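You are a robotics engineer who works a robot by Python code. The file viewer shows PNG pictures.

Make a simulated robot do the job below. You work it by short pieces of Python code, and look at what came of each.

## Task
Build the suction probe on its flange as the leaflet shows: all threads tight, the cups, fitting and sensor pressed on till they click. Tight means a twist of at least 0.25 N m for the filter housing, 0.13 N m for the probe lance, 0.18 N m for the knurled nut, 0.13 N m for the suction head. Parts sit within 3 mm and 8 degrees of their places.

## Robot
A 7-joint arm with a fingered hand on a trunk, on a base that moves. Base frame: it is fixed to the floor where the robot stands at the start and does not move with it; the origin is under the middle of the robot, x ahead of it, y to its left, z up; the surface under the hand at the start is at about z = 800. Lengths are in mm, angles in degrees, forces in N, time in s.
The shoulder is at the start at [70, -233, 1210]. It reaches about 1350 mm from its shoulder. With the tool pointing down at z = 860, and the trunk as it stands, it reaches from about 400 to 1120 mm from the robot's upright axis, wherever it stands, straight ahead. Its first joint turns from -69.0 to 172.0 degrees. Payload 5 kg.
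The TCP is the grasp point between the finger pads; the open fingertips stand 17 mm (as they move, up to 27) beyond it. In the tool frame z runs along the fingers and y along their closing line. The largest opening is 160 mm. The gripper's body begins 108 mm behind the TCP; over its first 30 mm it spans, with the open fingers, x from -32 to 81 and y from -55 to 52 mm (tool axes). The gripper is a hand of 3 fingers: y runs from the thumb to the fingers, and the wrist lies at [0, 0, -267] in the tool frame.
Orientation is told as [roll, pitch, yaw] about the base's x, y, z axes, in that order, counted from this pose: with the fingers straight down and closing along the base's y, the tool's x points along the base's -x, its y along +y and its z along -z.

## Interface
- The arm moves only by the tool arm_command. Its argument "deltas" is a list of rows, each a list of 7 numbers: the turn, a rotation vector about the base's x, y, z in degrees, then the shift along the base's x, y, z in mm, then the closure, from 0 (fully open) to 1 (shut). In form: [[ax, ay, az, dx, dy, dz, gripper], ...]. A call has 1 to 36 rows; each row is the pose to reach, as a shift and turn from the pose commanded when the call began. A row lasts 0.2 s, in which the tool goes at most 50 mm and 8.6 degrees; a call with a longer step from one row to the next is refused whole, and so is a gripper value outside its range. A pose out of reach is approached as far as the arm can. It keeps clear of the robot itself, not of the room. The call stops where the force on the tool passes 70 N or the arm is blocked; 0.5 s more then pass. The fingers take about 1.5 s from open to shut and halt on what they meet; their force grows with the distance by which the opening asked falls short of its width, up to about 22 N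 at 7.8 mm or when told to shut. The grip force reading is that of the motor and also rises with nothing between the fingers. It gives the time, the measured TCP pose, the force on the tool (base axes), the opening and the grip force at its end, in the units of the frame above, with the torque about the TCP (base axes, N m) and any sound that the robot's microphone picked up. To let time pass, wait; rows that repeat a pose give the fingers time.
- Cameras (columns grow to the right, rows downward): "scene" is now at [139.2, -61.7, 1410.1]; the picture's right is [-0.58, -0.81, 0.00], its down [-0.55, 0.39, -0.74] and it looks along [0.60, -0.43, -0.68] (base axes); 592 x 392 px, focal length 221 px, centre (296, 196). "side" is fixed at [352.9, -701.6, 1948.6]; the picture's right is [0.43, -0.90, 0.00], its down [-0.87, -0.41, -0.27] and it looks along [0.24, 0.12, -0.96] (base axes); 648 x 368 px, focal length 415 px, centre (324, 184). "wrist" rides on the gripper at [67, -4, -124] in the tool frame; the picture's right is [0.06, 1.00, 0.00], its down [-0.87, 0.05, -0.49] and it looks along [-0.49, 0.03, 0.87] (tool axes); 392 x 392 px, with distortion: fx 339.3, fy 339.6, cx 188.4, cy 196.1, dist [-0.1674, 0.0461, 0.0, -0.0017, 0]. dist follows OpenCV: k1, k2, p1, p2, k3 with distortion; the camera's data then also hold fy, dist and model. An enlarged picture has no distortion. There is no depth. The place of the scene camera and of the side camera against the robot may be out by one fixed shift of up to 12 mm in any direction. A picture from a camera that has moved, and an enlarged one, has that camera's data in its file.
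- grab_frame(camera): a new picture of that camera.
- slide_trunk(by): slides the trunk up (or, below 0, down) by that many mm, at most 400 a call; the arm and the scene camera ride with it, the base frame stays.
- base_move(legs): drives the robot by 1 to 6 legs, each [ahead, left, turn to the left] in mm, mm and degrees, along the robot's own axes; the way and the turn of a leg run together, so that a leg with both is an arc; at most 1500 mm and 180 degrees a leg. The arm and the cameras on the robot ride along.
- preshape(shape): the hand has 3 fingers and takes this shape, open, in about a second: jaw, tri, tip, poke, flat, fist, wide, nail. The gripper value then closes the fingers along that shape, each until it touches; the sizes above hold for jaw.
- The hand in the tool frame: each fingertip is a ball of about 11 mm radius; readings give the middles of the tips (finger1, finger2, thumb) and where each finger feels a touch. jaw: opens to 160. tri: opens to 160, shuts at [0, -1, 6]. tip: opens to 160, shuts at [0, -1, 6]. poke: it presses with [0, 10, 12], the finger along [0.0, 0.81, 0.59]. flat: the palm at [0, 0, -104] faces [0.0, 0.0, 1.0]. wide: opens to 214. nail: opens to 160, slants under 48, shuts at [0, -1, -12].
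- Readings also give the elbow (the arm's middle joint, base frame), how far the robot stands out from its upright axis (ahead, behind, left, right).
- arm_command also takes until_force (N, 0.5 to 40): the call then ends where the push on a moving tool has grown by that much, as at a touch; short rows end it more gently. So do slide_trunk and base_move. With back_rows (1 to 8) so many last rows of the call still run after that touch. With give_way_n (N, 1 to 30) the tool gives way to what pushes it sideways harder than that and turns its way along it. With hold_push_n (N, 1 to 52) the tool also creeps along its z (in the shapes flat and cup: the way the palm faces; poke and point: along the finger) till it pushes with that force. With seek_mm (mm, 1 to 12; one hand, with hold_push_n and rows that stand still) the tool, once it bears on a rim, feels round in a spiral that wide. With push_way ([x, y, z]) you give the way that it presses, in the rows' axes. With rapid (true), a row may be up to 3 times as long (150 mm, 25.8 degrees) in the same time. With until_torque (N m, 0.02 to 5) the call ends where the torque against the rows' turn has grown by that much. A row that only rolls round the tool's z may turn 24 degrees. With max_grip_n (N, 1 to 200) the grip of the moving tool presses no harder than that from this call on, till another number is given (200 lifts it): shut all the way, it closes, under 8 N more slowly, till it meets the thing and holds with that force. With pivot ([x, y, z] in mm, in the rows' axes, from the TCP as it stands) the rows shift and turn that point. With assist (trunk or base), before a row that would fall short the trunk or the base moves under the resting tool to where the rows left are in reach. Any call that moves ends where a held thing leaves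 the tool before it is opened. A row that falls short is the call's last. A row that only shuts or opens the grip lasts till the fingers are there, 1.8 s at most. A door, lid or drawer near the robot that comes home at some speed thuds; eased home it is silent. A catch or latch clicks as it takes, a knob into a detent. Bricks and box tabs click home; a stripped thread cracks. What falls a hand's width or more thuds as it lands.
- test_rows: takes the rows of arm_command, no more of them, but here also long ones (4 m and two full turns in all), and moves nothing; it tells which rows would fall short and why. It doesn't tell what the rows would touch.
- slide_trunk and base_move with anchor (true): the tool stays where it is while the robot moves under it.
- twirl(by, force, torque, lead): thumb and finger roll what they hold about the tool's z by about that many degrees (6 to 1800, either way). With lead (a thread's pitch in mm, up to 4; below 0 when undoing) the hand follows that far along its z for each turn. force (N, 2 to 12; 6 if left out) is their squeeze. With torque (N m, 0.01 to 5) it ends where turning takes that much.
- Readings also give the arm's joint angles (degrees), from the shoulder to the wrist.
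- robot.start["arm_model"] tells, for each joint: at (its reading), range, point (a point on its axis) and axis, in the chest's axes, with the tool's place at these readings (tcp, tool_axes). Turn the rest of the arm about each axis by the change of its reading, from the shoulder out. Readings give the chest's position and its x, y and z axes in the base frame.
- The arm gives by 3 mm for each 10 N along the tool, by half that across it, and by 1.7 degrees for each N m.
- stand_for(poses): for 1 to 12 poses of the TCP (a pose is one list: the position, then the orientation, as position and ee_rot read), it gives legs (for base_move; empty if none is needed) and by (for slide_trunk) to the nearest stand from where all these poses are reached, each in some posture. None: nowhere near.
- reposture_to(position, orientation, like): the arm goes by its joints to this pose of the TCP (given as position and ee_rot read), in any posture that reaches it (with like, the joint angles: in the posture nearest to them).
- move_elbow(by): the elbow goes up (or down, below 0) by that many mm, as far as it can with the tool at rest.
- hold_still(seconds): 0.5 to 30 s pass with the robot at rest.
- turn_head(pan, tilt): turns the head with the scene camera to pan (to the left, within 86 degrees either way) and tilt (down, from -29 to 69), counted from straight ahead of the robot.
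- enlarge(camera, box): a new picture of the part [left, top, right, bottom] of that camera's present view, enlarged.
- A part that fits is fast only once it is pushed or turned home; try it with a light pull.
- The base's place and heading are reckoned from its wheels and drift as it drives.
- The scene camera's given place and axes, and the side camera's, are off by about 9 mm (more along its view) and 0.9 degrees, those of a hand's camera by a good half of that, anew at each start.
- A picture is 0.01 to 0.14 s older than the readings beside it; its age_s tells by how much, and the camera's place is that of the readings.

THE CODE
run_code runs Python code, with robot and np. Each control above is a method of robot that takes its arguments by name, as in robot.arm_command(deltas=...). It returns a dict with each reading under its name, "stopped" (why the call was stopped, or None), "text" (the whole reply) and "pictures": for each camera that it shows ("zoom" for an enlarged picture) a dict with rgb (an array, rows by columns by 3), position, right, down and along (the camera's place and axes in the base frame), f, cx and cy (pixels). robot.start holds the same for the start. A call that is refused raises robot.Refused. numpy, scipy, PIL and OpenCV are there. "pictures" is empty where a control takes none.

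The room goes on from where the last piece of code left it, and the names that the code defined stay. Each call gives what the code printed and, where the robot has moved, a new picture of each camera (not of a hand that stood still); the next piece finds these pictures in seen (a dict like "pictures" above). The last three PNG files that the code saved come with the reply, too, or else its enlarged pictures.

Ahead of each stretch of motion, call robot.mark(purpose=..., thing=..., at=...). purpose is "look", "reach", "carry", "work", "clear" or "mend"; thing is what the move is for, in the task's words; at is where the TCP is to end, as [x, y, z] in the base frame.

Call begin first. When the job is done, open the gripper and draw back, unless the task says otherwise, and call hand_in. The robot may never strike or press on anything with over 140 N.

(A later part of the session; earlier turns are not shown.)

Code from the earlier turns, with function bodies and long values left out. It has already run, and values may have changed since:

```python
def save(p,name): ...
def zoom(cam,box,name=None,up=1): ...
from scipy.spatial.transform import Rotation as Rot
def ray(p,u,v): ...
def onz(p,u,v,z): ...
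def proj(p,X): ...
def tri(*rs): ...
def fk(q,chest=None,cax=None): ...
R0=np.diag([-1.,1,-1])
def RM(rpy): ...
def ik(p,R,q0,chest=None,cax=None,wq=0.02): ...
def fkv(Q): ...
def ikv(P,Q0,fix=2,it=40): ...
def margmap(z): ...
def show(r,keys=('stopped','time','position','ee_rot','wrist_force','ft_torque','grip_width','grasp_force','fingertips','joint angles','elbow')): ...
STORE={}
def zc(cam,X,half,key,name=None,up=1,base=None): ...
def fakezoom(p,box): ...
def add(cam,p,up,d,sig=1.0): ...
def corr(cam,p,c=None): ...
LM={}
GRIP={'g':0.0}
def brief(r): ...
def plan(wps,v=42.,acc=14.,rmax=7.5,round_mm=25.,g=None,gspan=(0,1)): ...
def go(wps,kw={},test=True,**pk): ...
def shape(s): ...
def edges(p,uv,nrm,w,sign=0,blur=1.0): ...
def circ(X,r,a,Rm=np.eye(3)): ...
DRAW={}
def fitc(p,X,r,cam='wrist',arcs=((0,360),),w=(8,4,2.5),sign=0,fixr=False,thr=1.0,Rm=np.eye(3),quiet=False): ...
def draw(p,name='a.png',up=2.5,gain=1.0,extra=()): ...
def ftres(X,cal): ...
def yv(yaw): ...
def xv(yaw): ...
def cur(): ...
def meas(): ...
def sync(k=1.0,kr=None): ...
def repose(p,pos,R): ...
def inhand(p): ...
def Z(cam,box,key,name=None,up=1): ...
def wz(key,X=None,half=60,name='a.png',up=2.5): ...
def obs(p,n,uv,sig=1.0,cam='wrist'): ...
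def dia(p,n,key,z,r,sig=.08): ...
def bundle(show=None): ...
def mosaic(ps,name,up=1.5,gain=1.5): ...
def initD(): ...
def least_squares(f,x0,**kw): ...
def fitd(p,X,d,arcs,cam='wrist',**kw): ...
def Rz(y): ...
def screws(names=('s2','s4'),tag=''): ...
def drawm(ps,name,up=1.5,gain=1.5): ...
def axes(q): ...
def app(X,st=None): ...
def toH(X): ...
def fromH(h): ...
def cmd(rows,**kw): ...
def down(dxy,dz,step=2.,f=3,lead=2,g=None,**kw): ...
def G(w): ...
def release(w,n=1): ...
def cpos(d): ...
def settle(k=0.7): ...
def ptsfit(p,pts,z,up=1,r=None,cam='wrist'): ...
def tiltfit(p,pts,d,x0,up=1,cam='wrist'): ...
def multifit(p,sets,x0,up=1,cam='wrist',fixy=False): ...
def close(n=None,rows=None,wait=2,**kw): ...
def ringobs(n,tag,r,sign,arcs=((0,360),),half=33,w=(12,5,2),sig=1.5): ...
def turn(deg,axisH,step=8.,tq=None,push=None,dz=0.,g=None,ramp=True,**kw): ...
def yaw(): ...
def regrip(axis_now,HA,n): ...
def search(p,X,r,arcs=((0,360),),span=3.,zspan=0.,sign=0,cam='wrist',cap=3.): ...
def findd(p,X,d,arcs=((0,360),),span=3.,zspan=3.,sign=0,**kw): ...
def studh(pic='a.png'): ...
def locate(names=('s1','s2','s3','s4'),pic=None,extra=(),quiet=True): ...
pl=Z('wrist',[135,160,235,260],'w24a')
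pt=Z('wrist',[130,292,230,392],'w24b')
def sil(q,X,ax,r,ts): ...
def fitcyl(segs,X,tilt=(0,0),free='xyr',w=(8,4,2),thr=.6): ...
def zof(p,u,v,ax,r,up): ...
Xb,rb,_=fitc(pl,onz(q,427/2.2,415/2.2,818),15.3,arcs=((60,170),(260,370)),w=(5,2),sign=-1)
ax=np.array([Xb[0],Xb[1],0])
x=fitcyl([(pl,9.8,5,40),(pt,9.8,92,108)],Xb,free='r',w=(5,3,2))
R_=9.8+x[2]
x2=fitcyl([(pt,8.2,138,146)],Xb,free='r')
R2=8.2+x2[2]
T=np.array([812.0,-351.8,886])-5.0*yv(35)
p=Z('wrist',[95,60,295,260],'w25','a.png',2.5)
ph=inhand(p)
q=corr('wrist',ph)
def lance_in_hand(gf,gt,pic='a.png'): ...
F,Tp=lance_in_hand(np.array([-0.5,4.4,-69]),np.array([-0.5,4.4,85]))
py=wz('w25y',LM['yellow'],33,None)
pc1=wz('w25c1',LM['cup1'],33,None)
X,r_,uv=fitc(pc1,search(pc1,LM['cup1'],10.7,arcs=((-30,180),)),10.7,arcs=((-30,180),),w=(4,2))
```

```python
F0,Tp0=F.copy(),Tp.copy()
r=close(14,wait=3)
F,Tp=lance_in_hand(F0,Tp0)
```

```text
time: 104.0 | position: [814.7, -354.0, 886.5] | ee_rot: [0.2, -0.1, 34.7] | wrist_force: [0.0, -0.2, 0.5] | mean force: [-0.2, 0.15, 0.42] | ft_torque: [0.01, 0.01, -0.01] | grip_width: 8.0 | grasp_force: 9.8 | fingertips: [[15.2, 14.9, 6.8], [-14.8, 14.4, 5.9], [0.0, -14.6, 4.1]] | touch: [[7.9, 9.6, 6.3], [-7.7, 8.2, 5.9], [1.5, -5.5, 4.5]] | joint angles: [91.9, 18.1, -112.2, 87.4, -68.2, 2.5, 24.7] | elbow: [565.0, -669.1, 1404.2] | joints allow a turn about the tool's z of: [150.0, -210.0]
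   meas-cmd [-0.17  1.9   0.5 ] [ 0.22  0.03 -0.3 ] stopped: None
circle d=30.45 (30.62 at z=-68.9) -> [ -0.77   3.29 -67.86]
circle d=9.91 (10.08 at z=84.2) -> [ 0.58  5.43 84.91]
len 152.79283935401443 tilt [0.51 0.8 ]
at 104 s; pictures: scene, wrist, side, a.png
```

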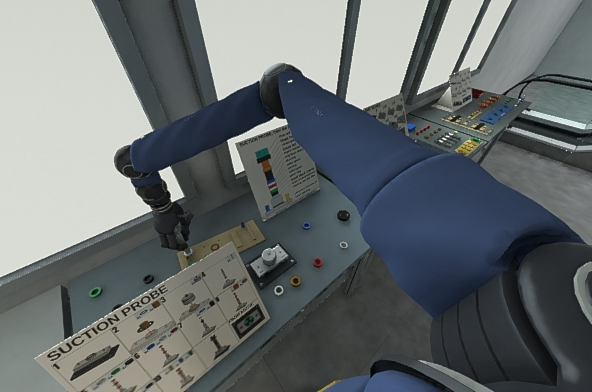

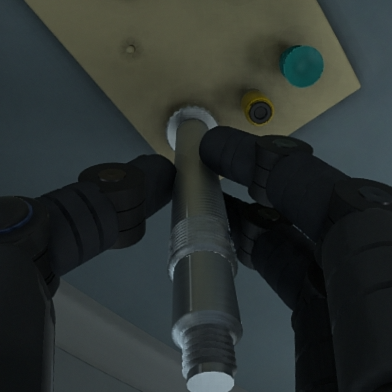

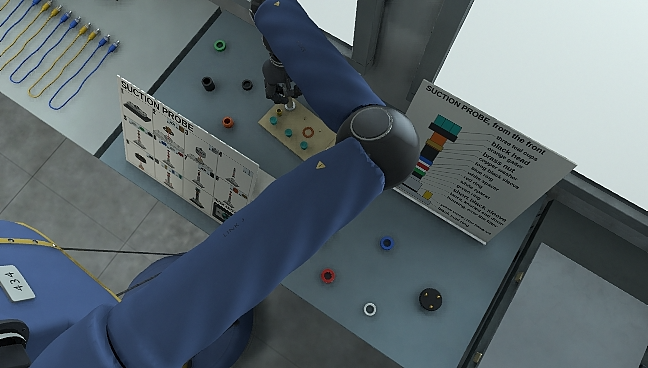

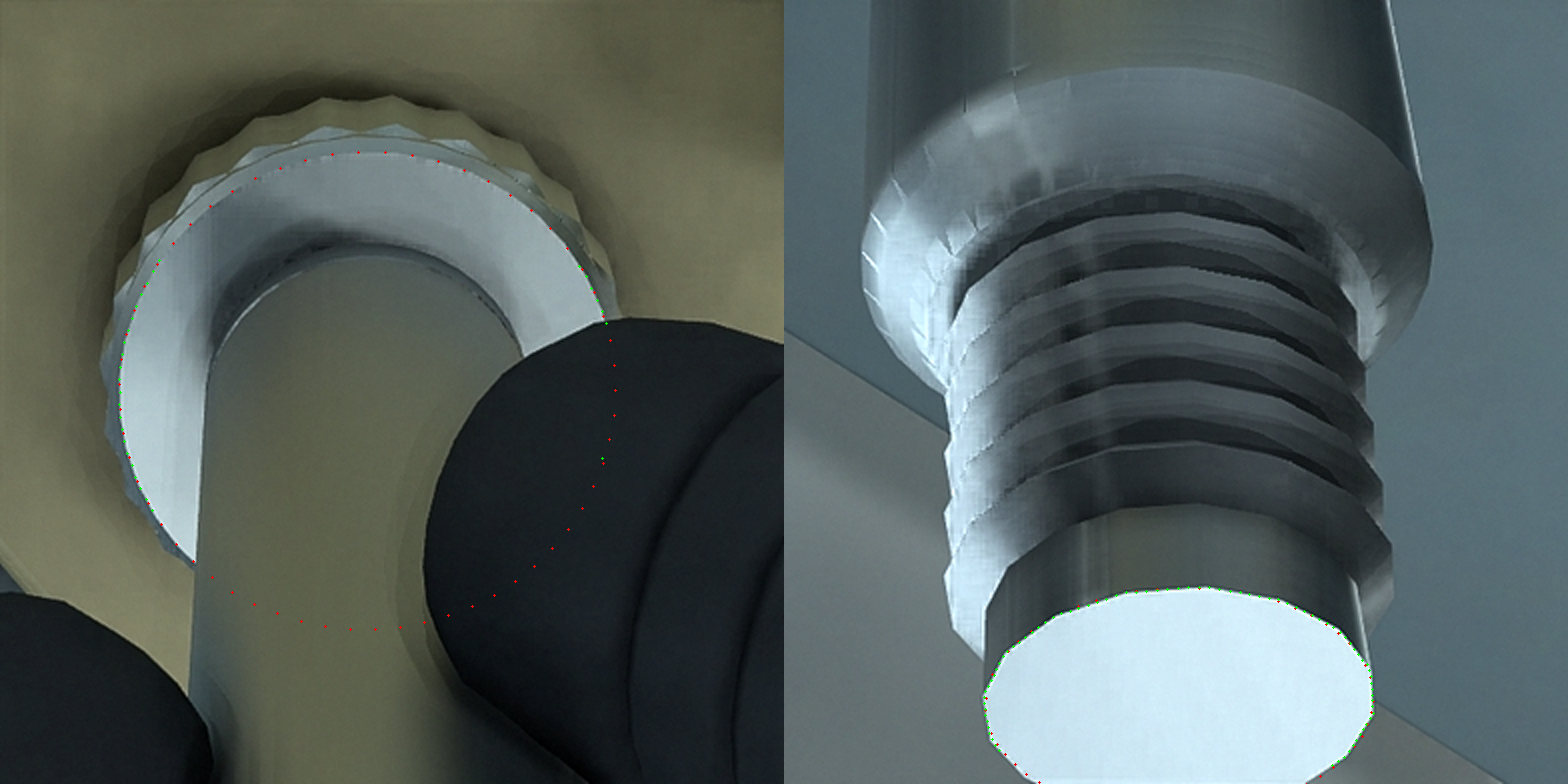

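```python
LM['studF']=np.array([LM['boss'][0],LM['boss'][1],LM['boss'][2]+36.7])
T=LM['studF']-Rz(205)@np.array([F[0],F[1],0]);T[2]=973
robot.mark(purpose='carry',thing='probe lance',at=[T[0],T[1],962])
r=go([(cur()[0]+[0,0,70],42),((715,-480,990),110),((610,-552,998),175),(T+[0,0,20],203),(T,205)],round_mm=16,v=36)
settle()
F,Tp=lance_in_hand(F,Tp)
zc('scene',[543,-548,900],24,'sc26','b.png',2)
locate(pic='c.png');print(toH(app(LM['studF'])))
```

```text
time: 109.6 | position: [542.9, -542.0, 973.4] | ee_rot: [0.0, -0.4, -155.4] | wrist_force: [0.1, -0.9, -0.8] | ft_torque: [-0.02, 0.01, -0.02] | grip_width: 7.7 | grasp_force: 14.2 | fingertips: [[15.2, 14.9, 6.8], [-15.0, 12.4, 5.9], [0.0, -14.6, 4.1]] | touch: [[9.5, 9.5, 5.6], [-8.0, 8.8, 6.7], [1.2, -6.0, 4.9]] | joint angles: [108.4, 46.9, -124.8, 129.1, -66.2, -3.1, -136.9] | elbow: [373.1, -885.5, 1516.0] | joints allow a turn about the tool's z of: [310.0, -30.0]
   meas-cmd [ 1.03 -0.17  0.4 ] [-0.17  0.36 -0.4 ] stopped: None
settle [-0.38 -0.1   1.19] -> [ 541.61 -541.9   973.83]
circle d=30.45 (30.47 at z=-65.9) -> [ -3.22   1.68 -65.74]
circle d=9.91 (9.95 at z=84.9) -> [ 0.21  7.44 85.08]
len 150.96438766547345 tilt [1.3  2.19]
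station [ 0.34  0.76 -0.68 -0.05 -0.04  0.21] ['s2', 's3', 's4'] res 1.434903293748827
[ -1.54   2.93 -89.69]
at 110 s; pictures: scene, wrist, side, a.png, b.png, c.png
```

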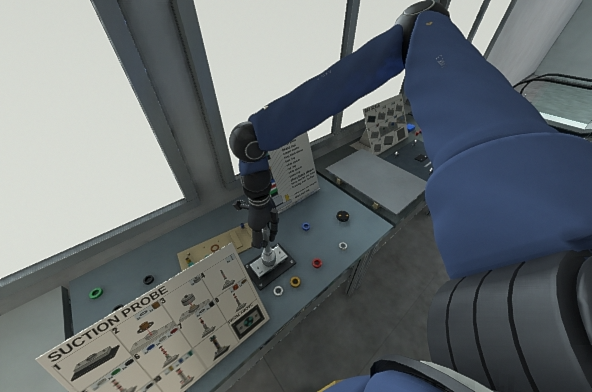

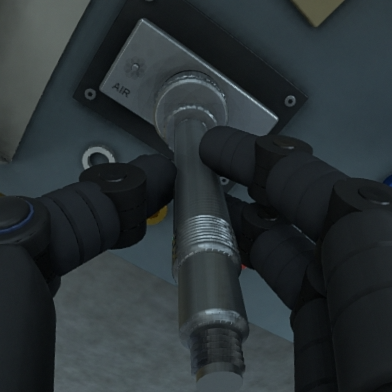

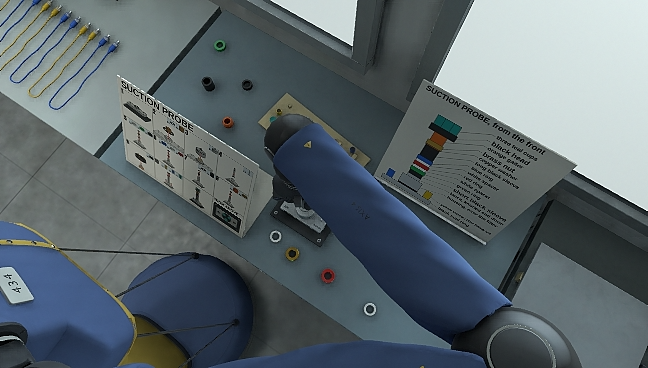

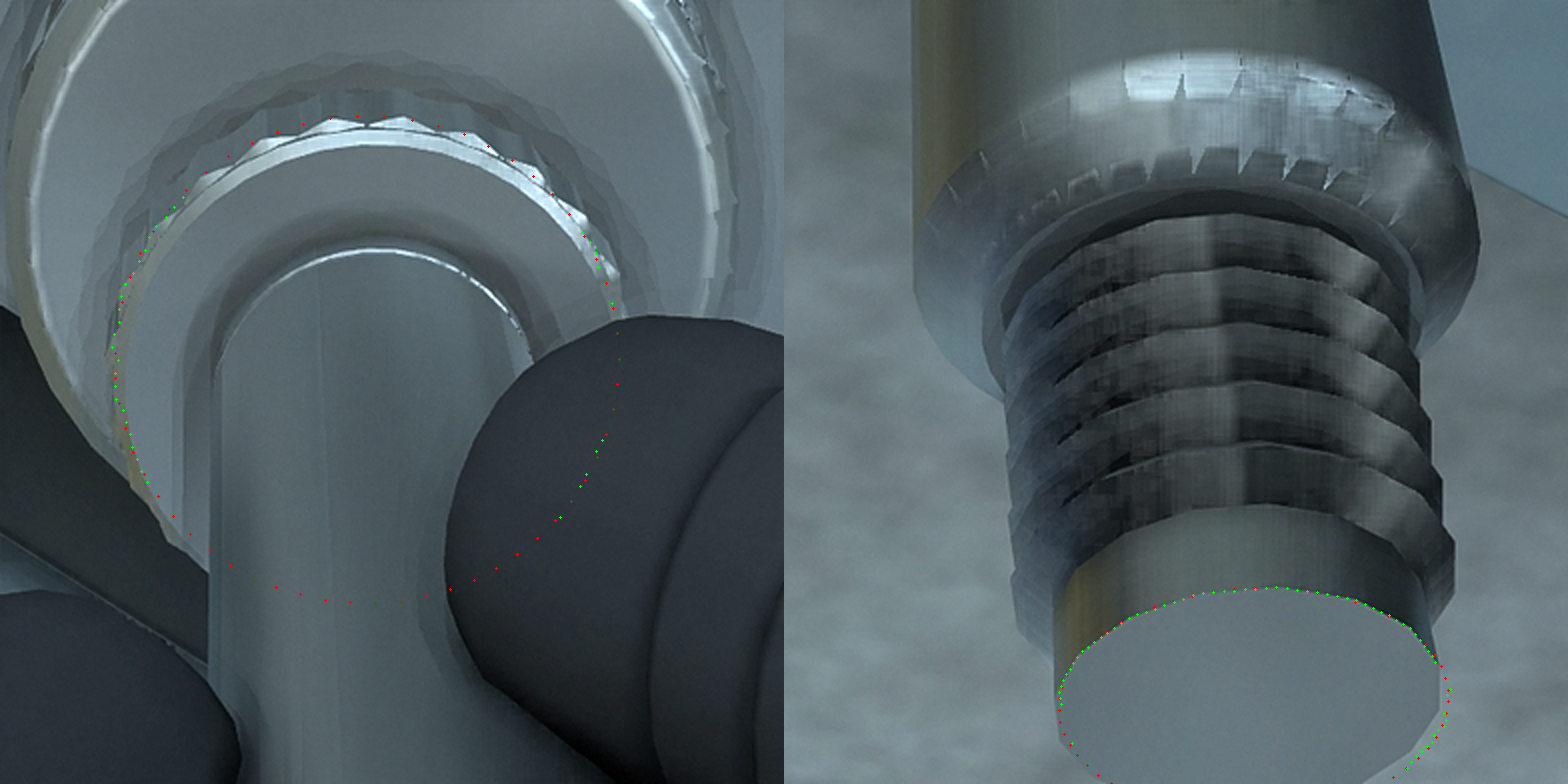

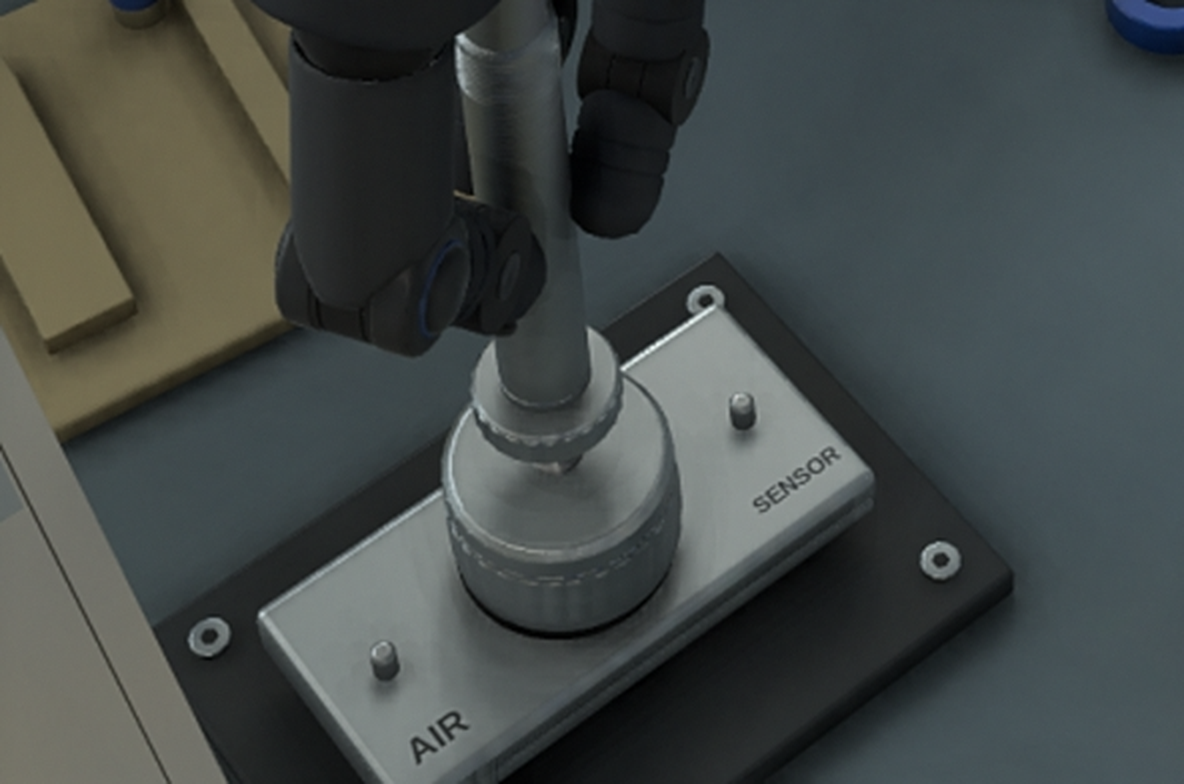

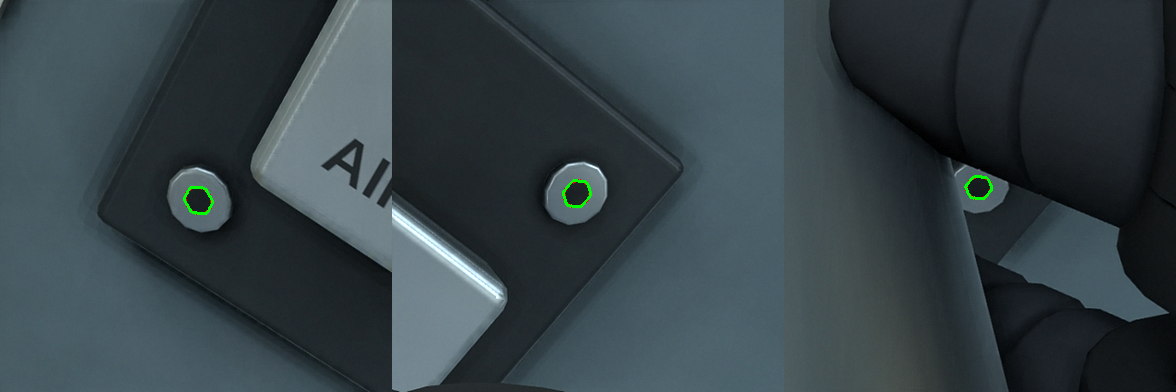

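```python
h1=inhand(STORE['_f'])
Xf,rf,_=fitc(h1,search(h1,[-1.2,2,-68.5],15.22,arcs=((120,260),),span=2,sign=1),15.22,arcs=((120,260),),w=(3,2),sign=1,fixr=True)
h2=inhand(STORE['_t'])
Xt_,_,_=fitc(h2,[0.3,7.4,84.6],4.955,arcs=((100,290),),w=(8,4,2),fixr=True)
p3=wz('_h',LM['studF']-[0,0,12],50,None);h3=inhand(p3)
hs=toH(app(LM['studF']))
Xh=findd(h3,hs-[0,0,13.2],51.6,arcs=((75,110),(230,290)),sign=-1,span=2,zspan=0)
drawm([h1,h3],'a.png',2,1.6)
print('tilt',np.degrees((Xt_-Xf)[:2]/(Xt_-Xf)[2]),'stud',hs)
```

```text
circle [ -0.87   2.29 -68.5 ] d=30.44 n 44 med res 0.07
circle [ 0.96  7.53 84.6 ] d=9.91 n 63 med res 0.54
circle d=51.60 (51.52 at z=-102.9) -> [  -0.02    3.97 -103.22]
tilt [0.68 1.96] stud [ -1.54   2.93 -89.69]
at 110 s; pictures: a.png
```

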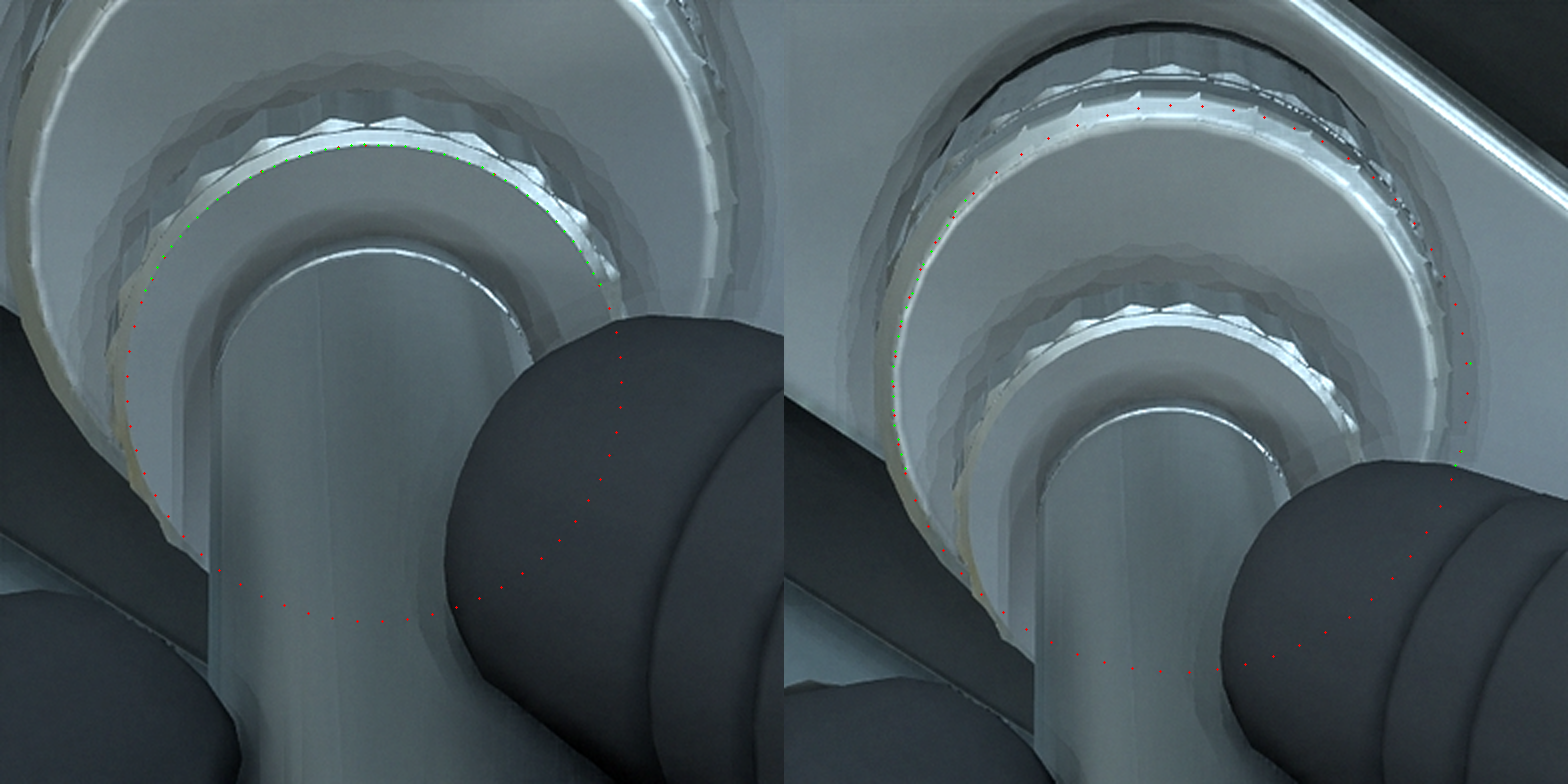

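```python
ptsfit(h3,[(116,380),(644,380),(381,127),(190,200),(570,200)],hs[2]-11.7,2)
def place_rows(tipH,tgtH,rotH,dz,step=1.3,lead=3):
    """bring the held point tipH over tgtH (hand frame), turn by rotH about it, go down dz"""
    p,R=cur();A=R@R0;rv=A@np.array(rotH,float);tip=A@np.array(tipH,float);d=A@(np.array(tgtH,float)-tipH);d[2]=0
    n=int(np.ceil(dz/step));rows=[]
    for i in range(n):
        k=min(1,(i+1)/lead);Rk=Rot.from_rotvec(np.radians(rv*k)).as_matrix()
        rows.append(np.r_[rv*k,tip-Rk@tip+d*k+[0,0,-dz*(i+1)/n],GRIP['g']])
    return rows
Bt=np.array([-0.92,2.0,-78.0])
r=cmd(place_rows(Bt,hs,[1.76,-0.29,0],20,1.5),until_force=2.5)
locate(pic='c.png');hs=toH(app(LM['studF']));print('stud',hs)
p1=wz('_f',fromH(Xf),50,None);h1=inhand(p1)
Xf,rf,_=fitc(h1,search(h1,Xf,15.22,arcs=((120,260),),span=2,sign=1),15.22,arcs=((120,260),),w=(3,2),sign=1,fixr=True)
draw(h1,'a.png',2.5,1.6)
zc('scene',[543,-548,900],24,'sc27','b.png',2)
```

```text
ptsfit [-1.01  2.39] d=47.13 [-0.07 -0.04 -0.26  0.21  0.16]
time: 112.2 | position: [540.8, -541.6, 959.5] | ee_rot: [1.7, -0.5, -155.4] | wrist_force: [-0.9, 2.4, -2.1] | ft_torque: [0.05, 0.02, 0.01] | grip_width: 7.1 | grasp_force: 14.2 | fingertips: [[14.5, 14.4, 5.5], [-15.0, 12.4, 5.9], [0.0, -14.6, 4.1]] | touch: [[8.9, 9.0, 5.7], [-8.2, 8.8, 6.1], [0.7, -6.9, 5.2]] | joint angles: [107.1, 45.5, -125.2, 129.2, -66.5, -5.8, -135.5] | elbow: [385.1, -876.5, 1507.3] | joints allow a turn about the tool's z of: [310.0, -30.0] | stopped in row 11: the force on the tool changed by as much as was asked; the commanded pose now lies on the row's line, as far along as the tool got
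   meas-cmd [-1.11 -1.46  5.76] [-0.03  0.22 -0.4 ] stopped: stopped in row 11: the force on the tool changed by as much as was asked; the commanded pose now lies on the row's line, as far along as the tool got
station [ 0.16  0.79 -0.14 -0.06 -0.04  0.19] ['s2', 's3', 's4'] res 1.601908038484358
stud [ -1.21   2.3  -75.01]
circle [ -1.01   2.02 -68.5 ] d=30.44 n 43 med res 0.03
at 112 s; pictures: scene, wrist, side, c.png, a.png, b.png
```

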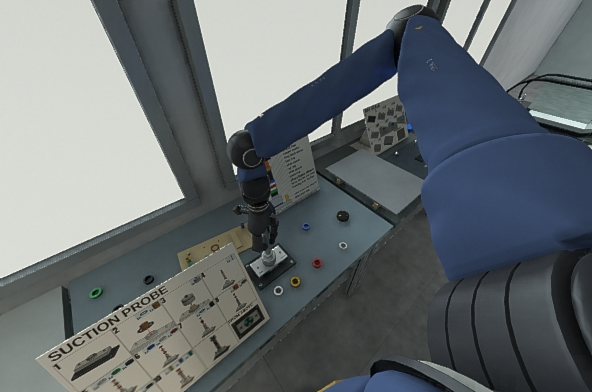

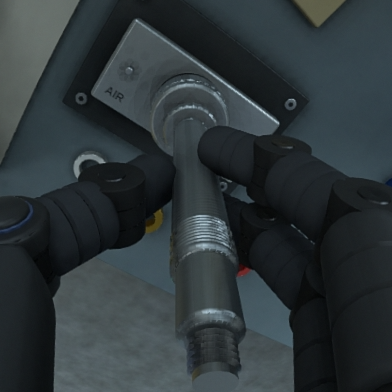

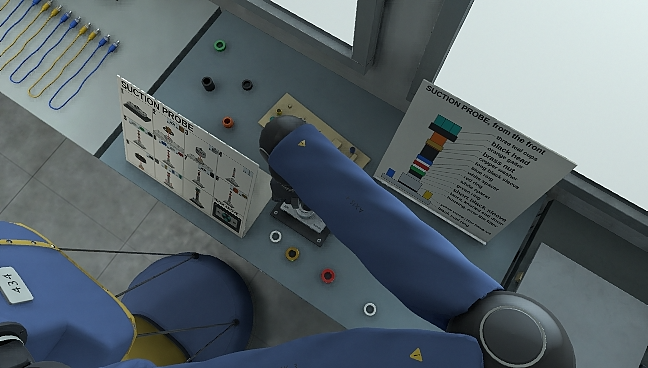

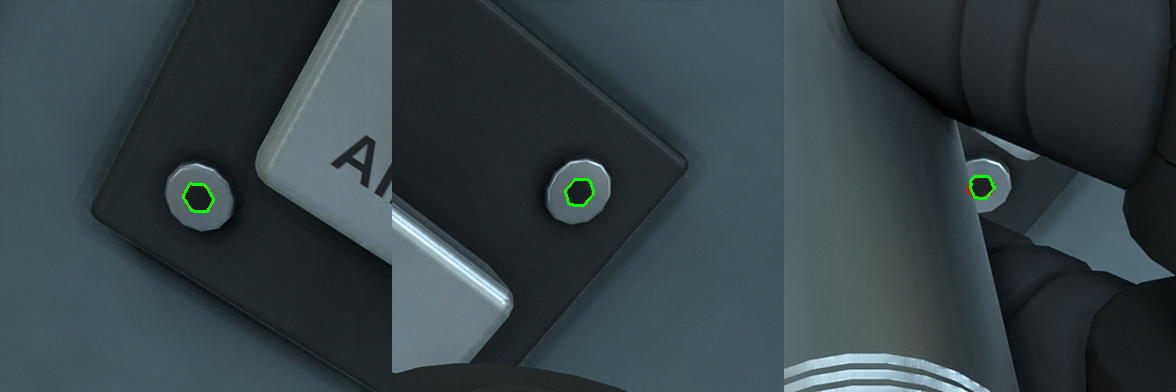

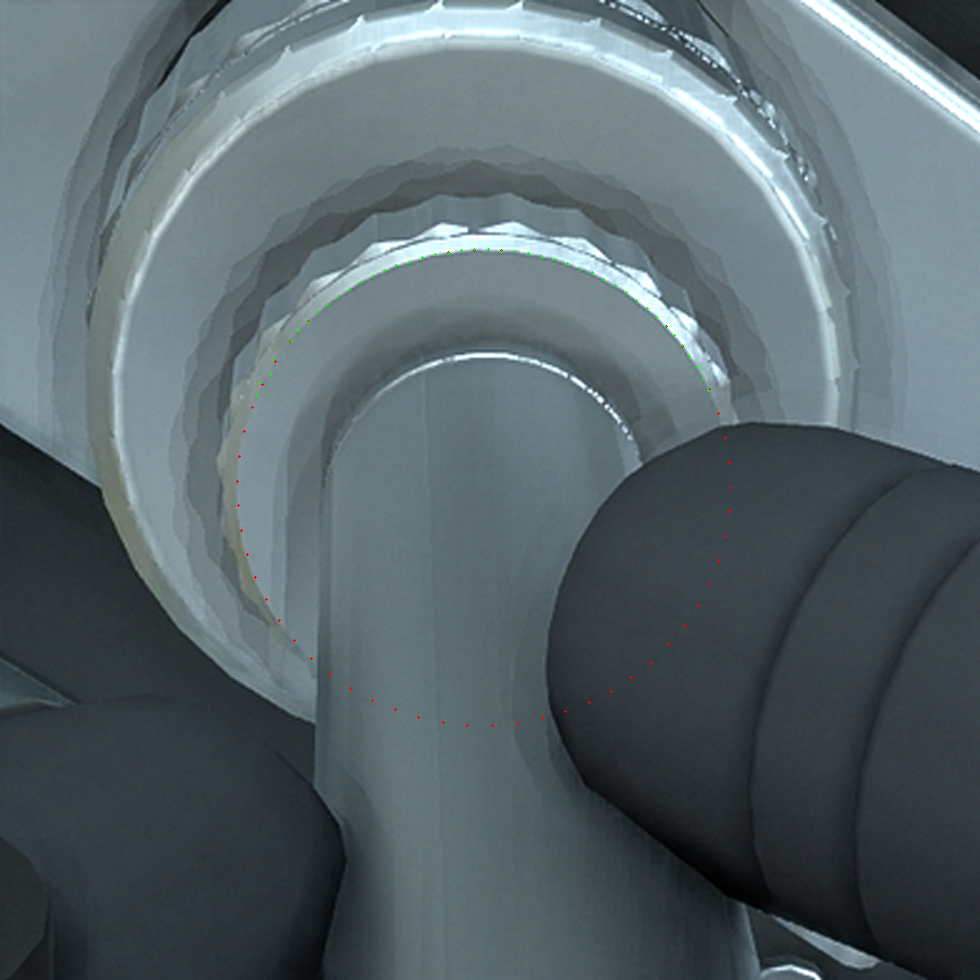

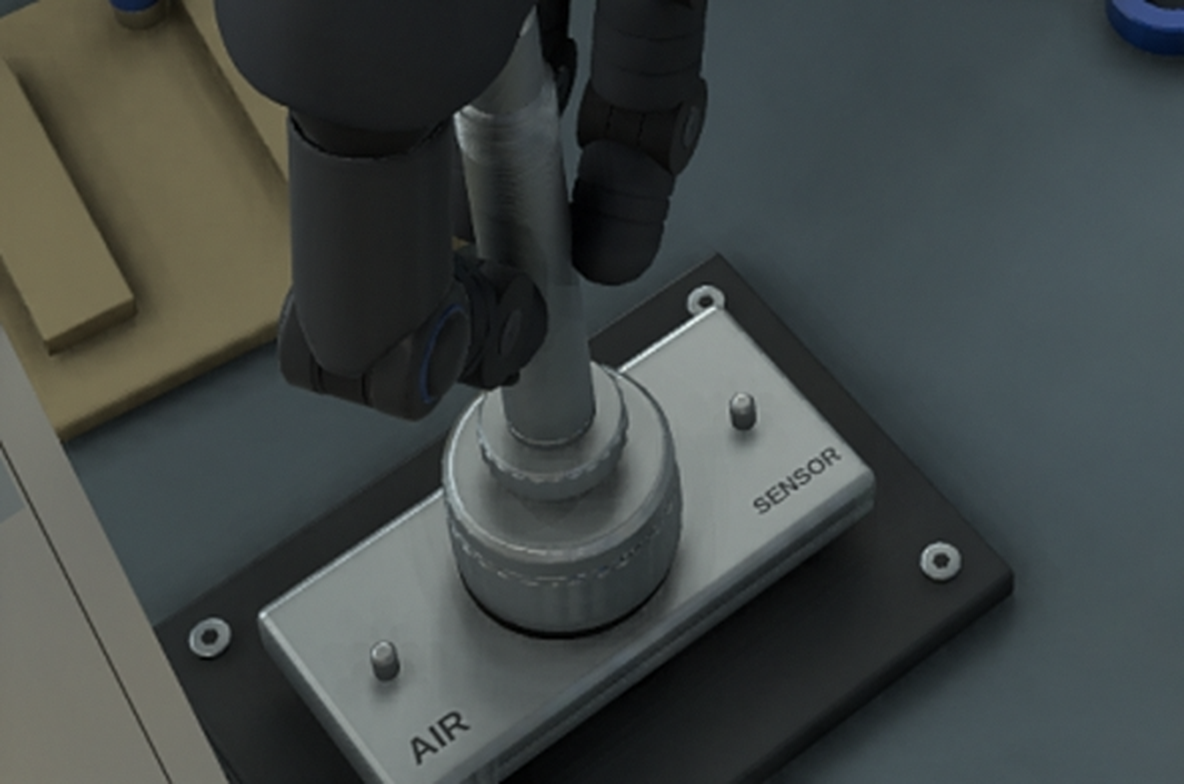

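```python
robot.mark(purpose='work',thing='probe lance',at=[544,-545,952])
LA=np.array([-0.3,4.5,0])
r=turn(-275,LA,step=8.2,tq=0.1,push=2.5)
def lance_state(gt=None,pic='a.png'):
    settle();locate();hs=toH(app(LM['studF']))
    if gt is None: gt=np.array([0,5.5,85.])
    p2=wz('_t',fromH(gt),55,None);h2=inhand(p2)
    Tp=findd(h2,gt,9.91,arcs=((80,280),),span=3.5,zspan=3);draw(h2,pic,2,1.6)
    print('stud',hs,'tip',Tp,'tip over stud %.2f'%(Tp[2]-hs[2]));return hs,Tp
hs,Tp=lance_state(np.array([0.5,7,85.]))
```

```text
time: 119.7 | position: [540.1, -546.0, 959.2] | ee_rot: [2.0, -0.5, -70.4] | wrist_force: [-5.2, 1.9, 1.0] | ft_torque: [-0.02, 0.06, 0.07] | grip_width: 6.7 | grasp_force: 14.1 | fingertips: [[14.5, 14.4, 5.5], [-15.0, 12.4, 5.9], [-0.1, -15.1, 4.5]] | touch: [[8.8, 8.5, 5.9], [-8.0, 9.1, 5.9], [1.2, -6.4, 5.1]] | joint angles: [91.6, 52.9, -104.6, 129.4, -78.1, -9.7, 135.9] | elbow: [342.4, -918.4, 1406.6] | joints allow a turn about the tool's z of: [30.0, -300.0]
   turned -275 meas-cmd [ 0.14 -0.09  0.  ] [-0.12 -0.3  -0.39]
settle [ 0.12 -0.54 -0.39] -> [ 540.05 -546.29  958.93]
station [ 0.39  0.06  0.39 -0.   -0.    0.06] ['s1', 's4'] res 0.43262517566370207
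circle d=9.91 (9.87 at z=85.0) -> [ 1.01  7.42 84.84]
stud [ -0.96   1.6  -73.54] tip [ 1.01  7.42 84.84] tip over stud 158.38
at 120 s; pictures: scene, wrist, side, a.png
```

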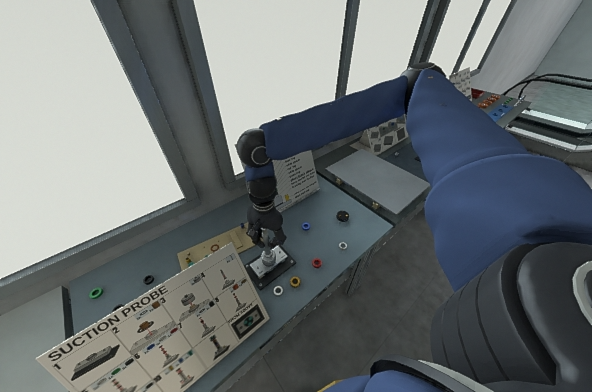

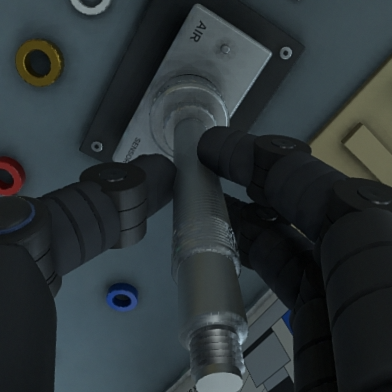

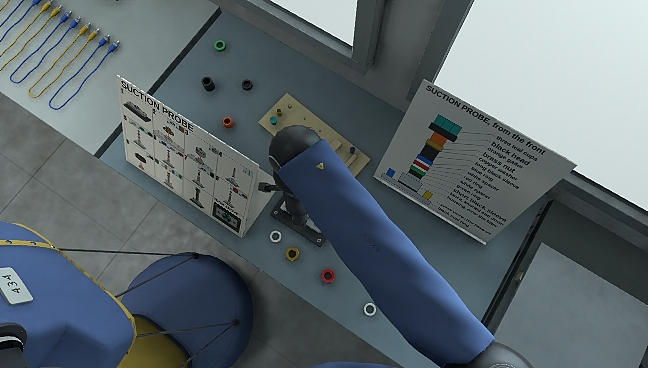

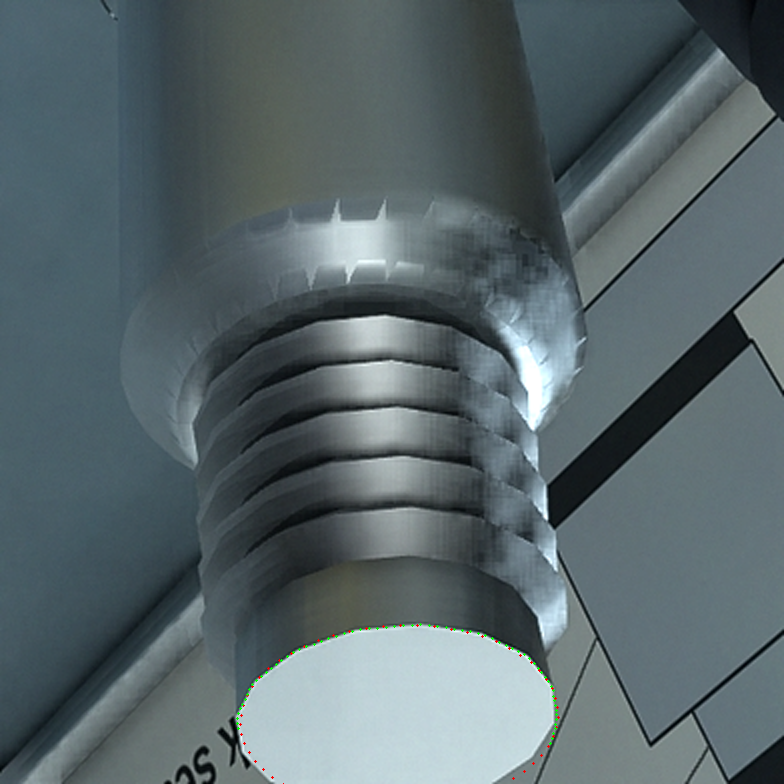

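```python
def level_rows(pivH=(0,0,0),n=1,g=None):
    p,R=cur();Rt=RM([0,0,yaw()]);rv=np.degrees(Rot.from_matrix(Rt@R.T).as_rotvec());pv=R@R0@np.array(pivH,float)
    return [np.r_[rv*k,pv-Rot.from_rotvec(np.radians(rv*k)).as_matrix()@pv,GRIP['g'] if g is None else g] for k in np.arange(1,n+1)/n]
def back(axisH,w,to=205,dz=0,level=False):
    rows=release(w)
    if level: rows=rows+level_rows(axisH,1,G(w))
    cmd(rows);return turn(to-yaw(),axisH,step=23,dz=dz)
def lance_stroke(step=20,n=9,deg=-280,level=False,dz=0.5):
    back(LA,26,level=level,dz=dz)
    hs,Tp=lance_state(np.array([0.3,4.8,85.]))
    regrip(Tp-[0.58,0.3,0],LA,n)
    r=turn(deg,LA,step=step,tq=0.1,push=2)
    hs,Tp=lance_state(np.array([0.3,4.8,85.]),'b.png');return r
r=lance_stroke(level=True)
```

```text
time: 122.2 | position: [541.3, -546.4, 956.3] | ee_rot: [0.3, -0.2, -70.4] | wrist_force: [0.0, 1.0, 0.6] | ft_torque: [-0.02, -0.01, -0.01] | grip_width: 26.5 | grasp_force: 0.1 | fingertips: [[14.8, 23.6, 5.8], [-15.2, 24.2, 6.5], [0.4, -25.4, 5.7]] | joint angles: [93.1, 51.8, -106.7, 128.3, -77.7, -7.9, 135.8] | elbow: [351.4, -911.3, 1419.4] | joints allow a turn about the tool's z of: [30.0, -310.0]
   meas-cmd [ 1.25 -0.11 -2.76] [-0.09 -0.35 -0.4 ] stopped: None
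time: 125.4 | position: [542.3, -540.9, 957.3] | ee_rot: [0.0, -0.3, -154.9] | wrist_force: [0.0, 0.1, -0.2] | ft_torque: [-0.01, -0.01, -0.04] | grip_width: 26.5 | grasp_force: 0.1 | fingertips: [[14.8, 23.6, 5.8], [-15.2, 24.2, 6.5], [0.4, -25.4, 5.7]] | joint angles: [105.4, 47.2, -123.4, 128.5, -66.7, -5.0, -137.8] | elbow: [375.5, -885.8, 1494.7] | joints allow a turn about the tool's z of: [310.0, -30.0]
   turned 275.0 meas-cmd [ 0.3  -0.38 -2.26] [-0.13  0.27  0.1 ]
settle [-0.28 -0.59 -1.67] -> [ 541.8  -540.93  958.39]
station [-0.17  0.01  0.97 -0.04 -0.07  0.25] ['s2', 's3', 's4'] res 1.611687478541209
circle d=9.91 (9.97 at z=86.0) -> [ 0.76  3.51 86.21]
stud [ -1.11   4.33 -72.43] tip [ 0.76  3.51 86.21] tip over stud 158.64
time: 127.2 | position: [541.2, -539.2, 956.7] | ee_rot: [0.0, -0.3, -155.3] | wrist_force: [1.5, -1.5, -0.4] | mean force: [0.68, -1.24, 0.07] | ft_torque: [-0.01, -0.03, 0.0] | grip_width: 9.2 | grasp_force: 6.1 | fingertips: [[15.0, 15.9, 5.5], [-15.6, 15.6, 6.3], [0.2, -13.9, 4.1]] | touch: [[8.4, 10.3, 5.8], [-7.6, 10.6, 5.4], [1.1, -5.3, 4.1]] | joint angles: [105.3, 47.0, -123.3, 128.6, -66.7, -5.1, -137.1] | elbow: [376.7, -885.8, 1495.3] | joints allow a turn about the tool's z of: [310.0, -30.0]
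   meas-cmd [ 0.38  0.77 -1.69] [-0.13  0.27 -0.3 ] stopped: None
time: 131.6 | position: [538.8, -545.5, 954.0] | ee_rot: [0.2, 0.1, -75.5] | wrist_force: [0.7, -3.2, 0.2] | ft_torque: [0.0, 0.03, 0.01] | grip_width: 9.9 | grasp_force: 9.8 | fingertips: [[15.3, 15.1, 5.7], [-14.8, 15.1, 4.6], [-0.3, -15.0, 4.6]] | touch: [[8.3, 10.1, 5.7], [-8.3, 10.1, 4.6], [-0.2, -4.8, 3.9]] | joint angles: [90.2, 52.2, -103.1, 128.3, -79.7, -8.3, 140.9] | elbow: [347.1, -913.0, 1397.5] | joints allow a turn about the tool's z of: [30.0, -310.0]
   turned -280 meas-cmd [ 0.07 -0.13  0.  ] [ 0.15 -0.17 -0.5 ]
settle [-0.15 -0.56  0.79] -> [ 538.62 -545.76  954.55]
station [ 1.13 -0.09 -0.6  -0.01  0.09 -0.14] ['s1', 's4'] res 1.0352163477633478
circle d=9.91 (10.21 at z=86.0) -> [ 0.33  4.68 87.11]
stud [  0.58   4.17 -69.87] tip [ 0.33  4.68 87.11] tip over stud 156.98
at 132 s; pictures: scene, wrist, side, a.png, b.png
```

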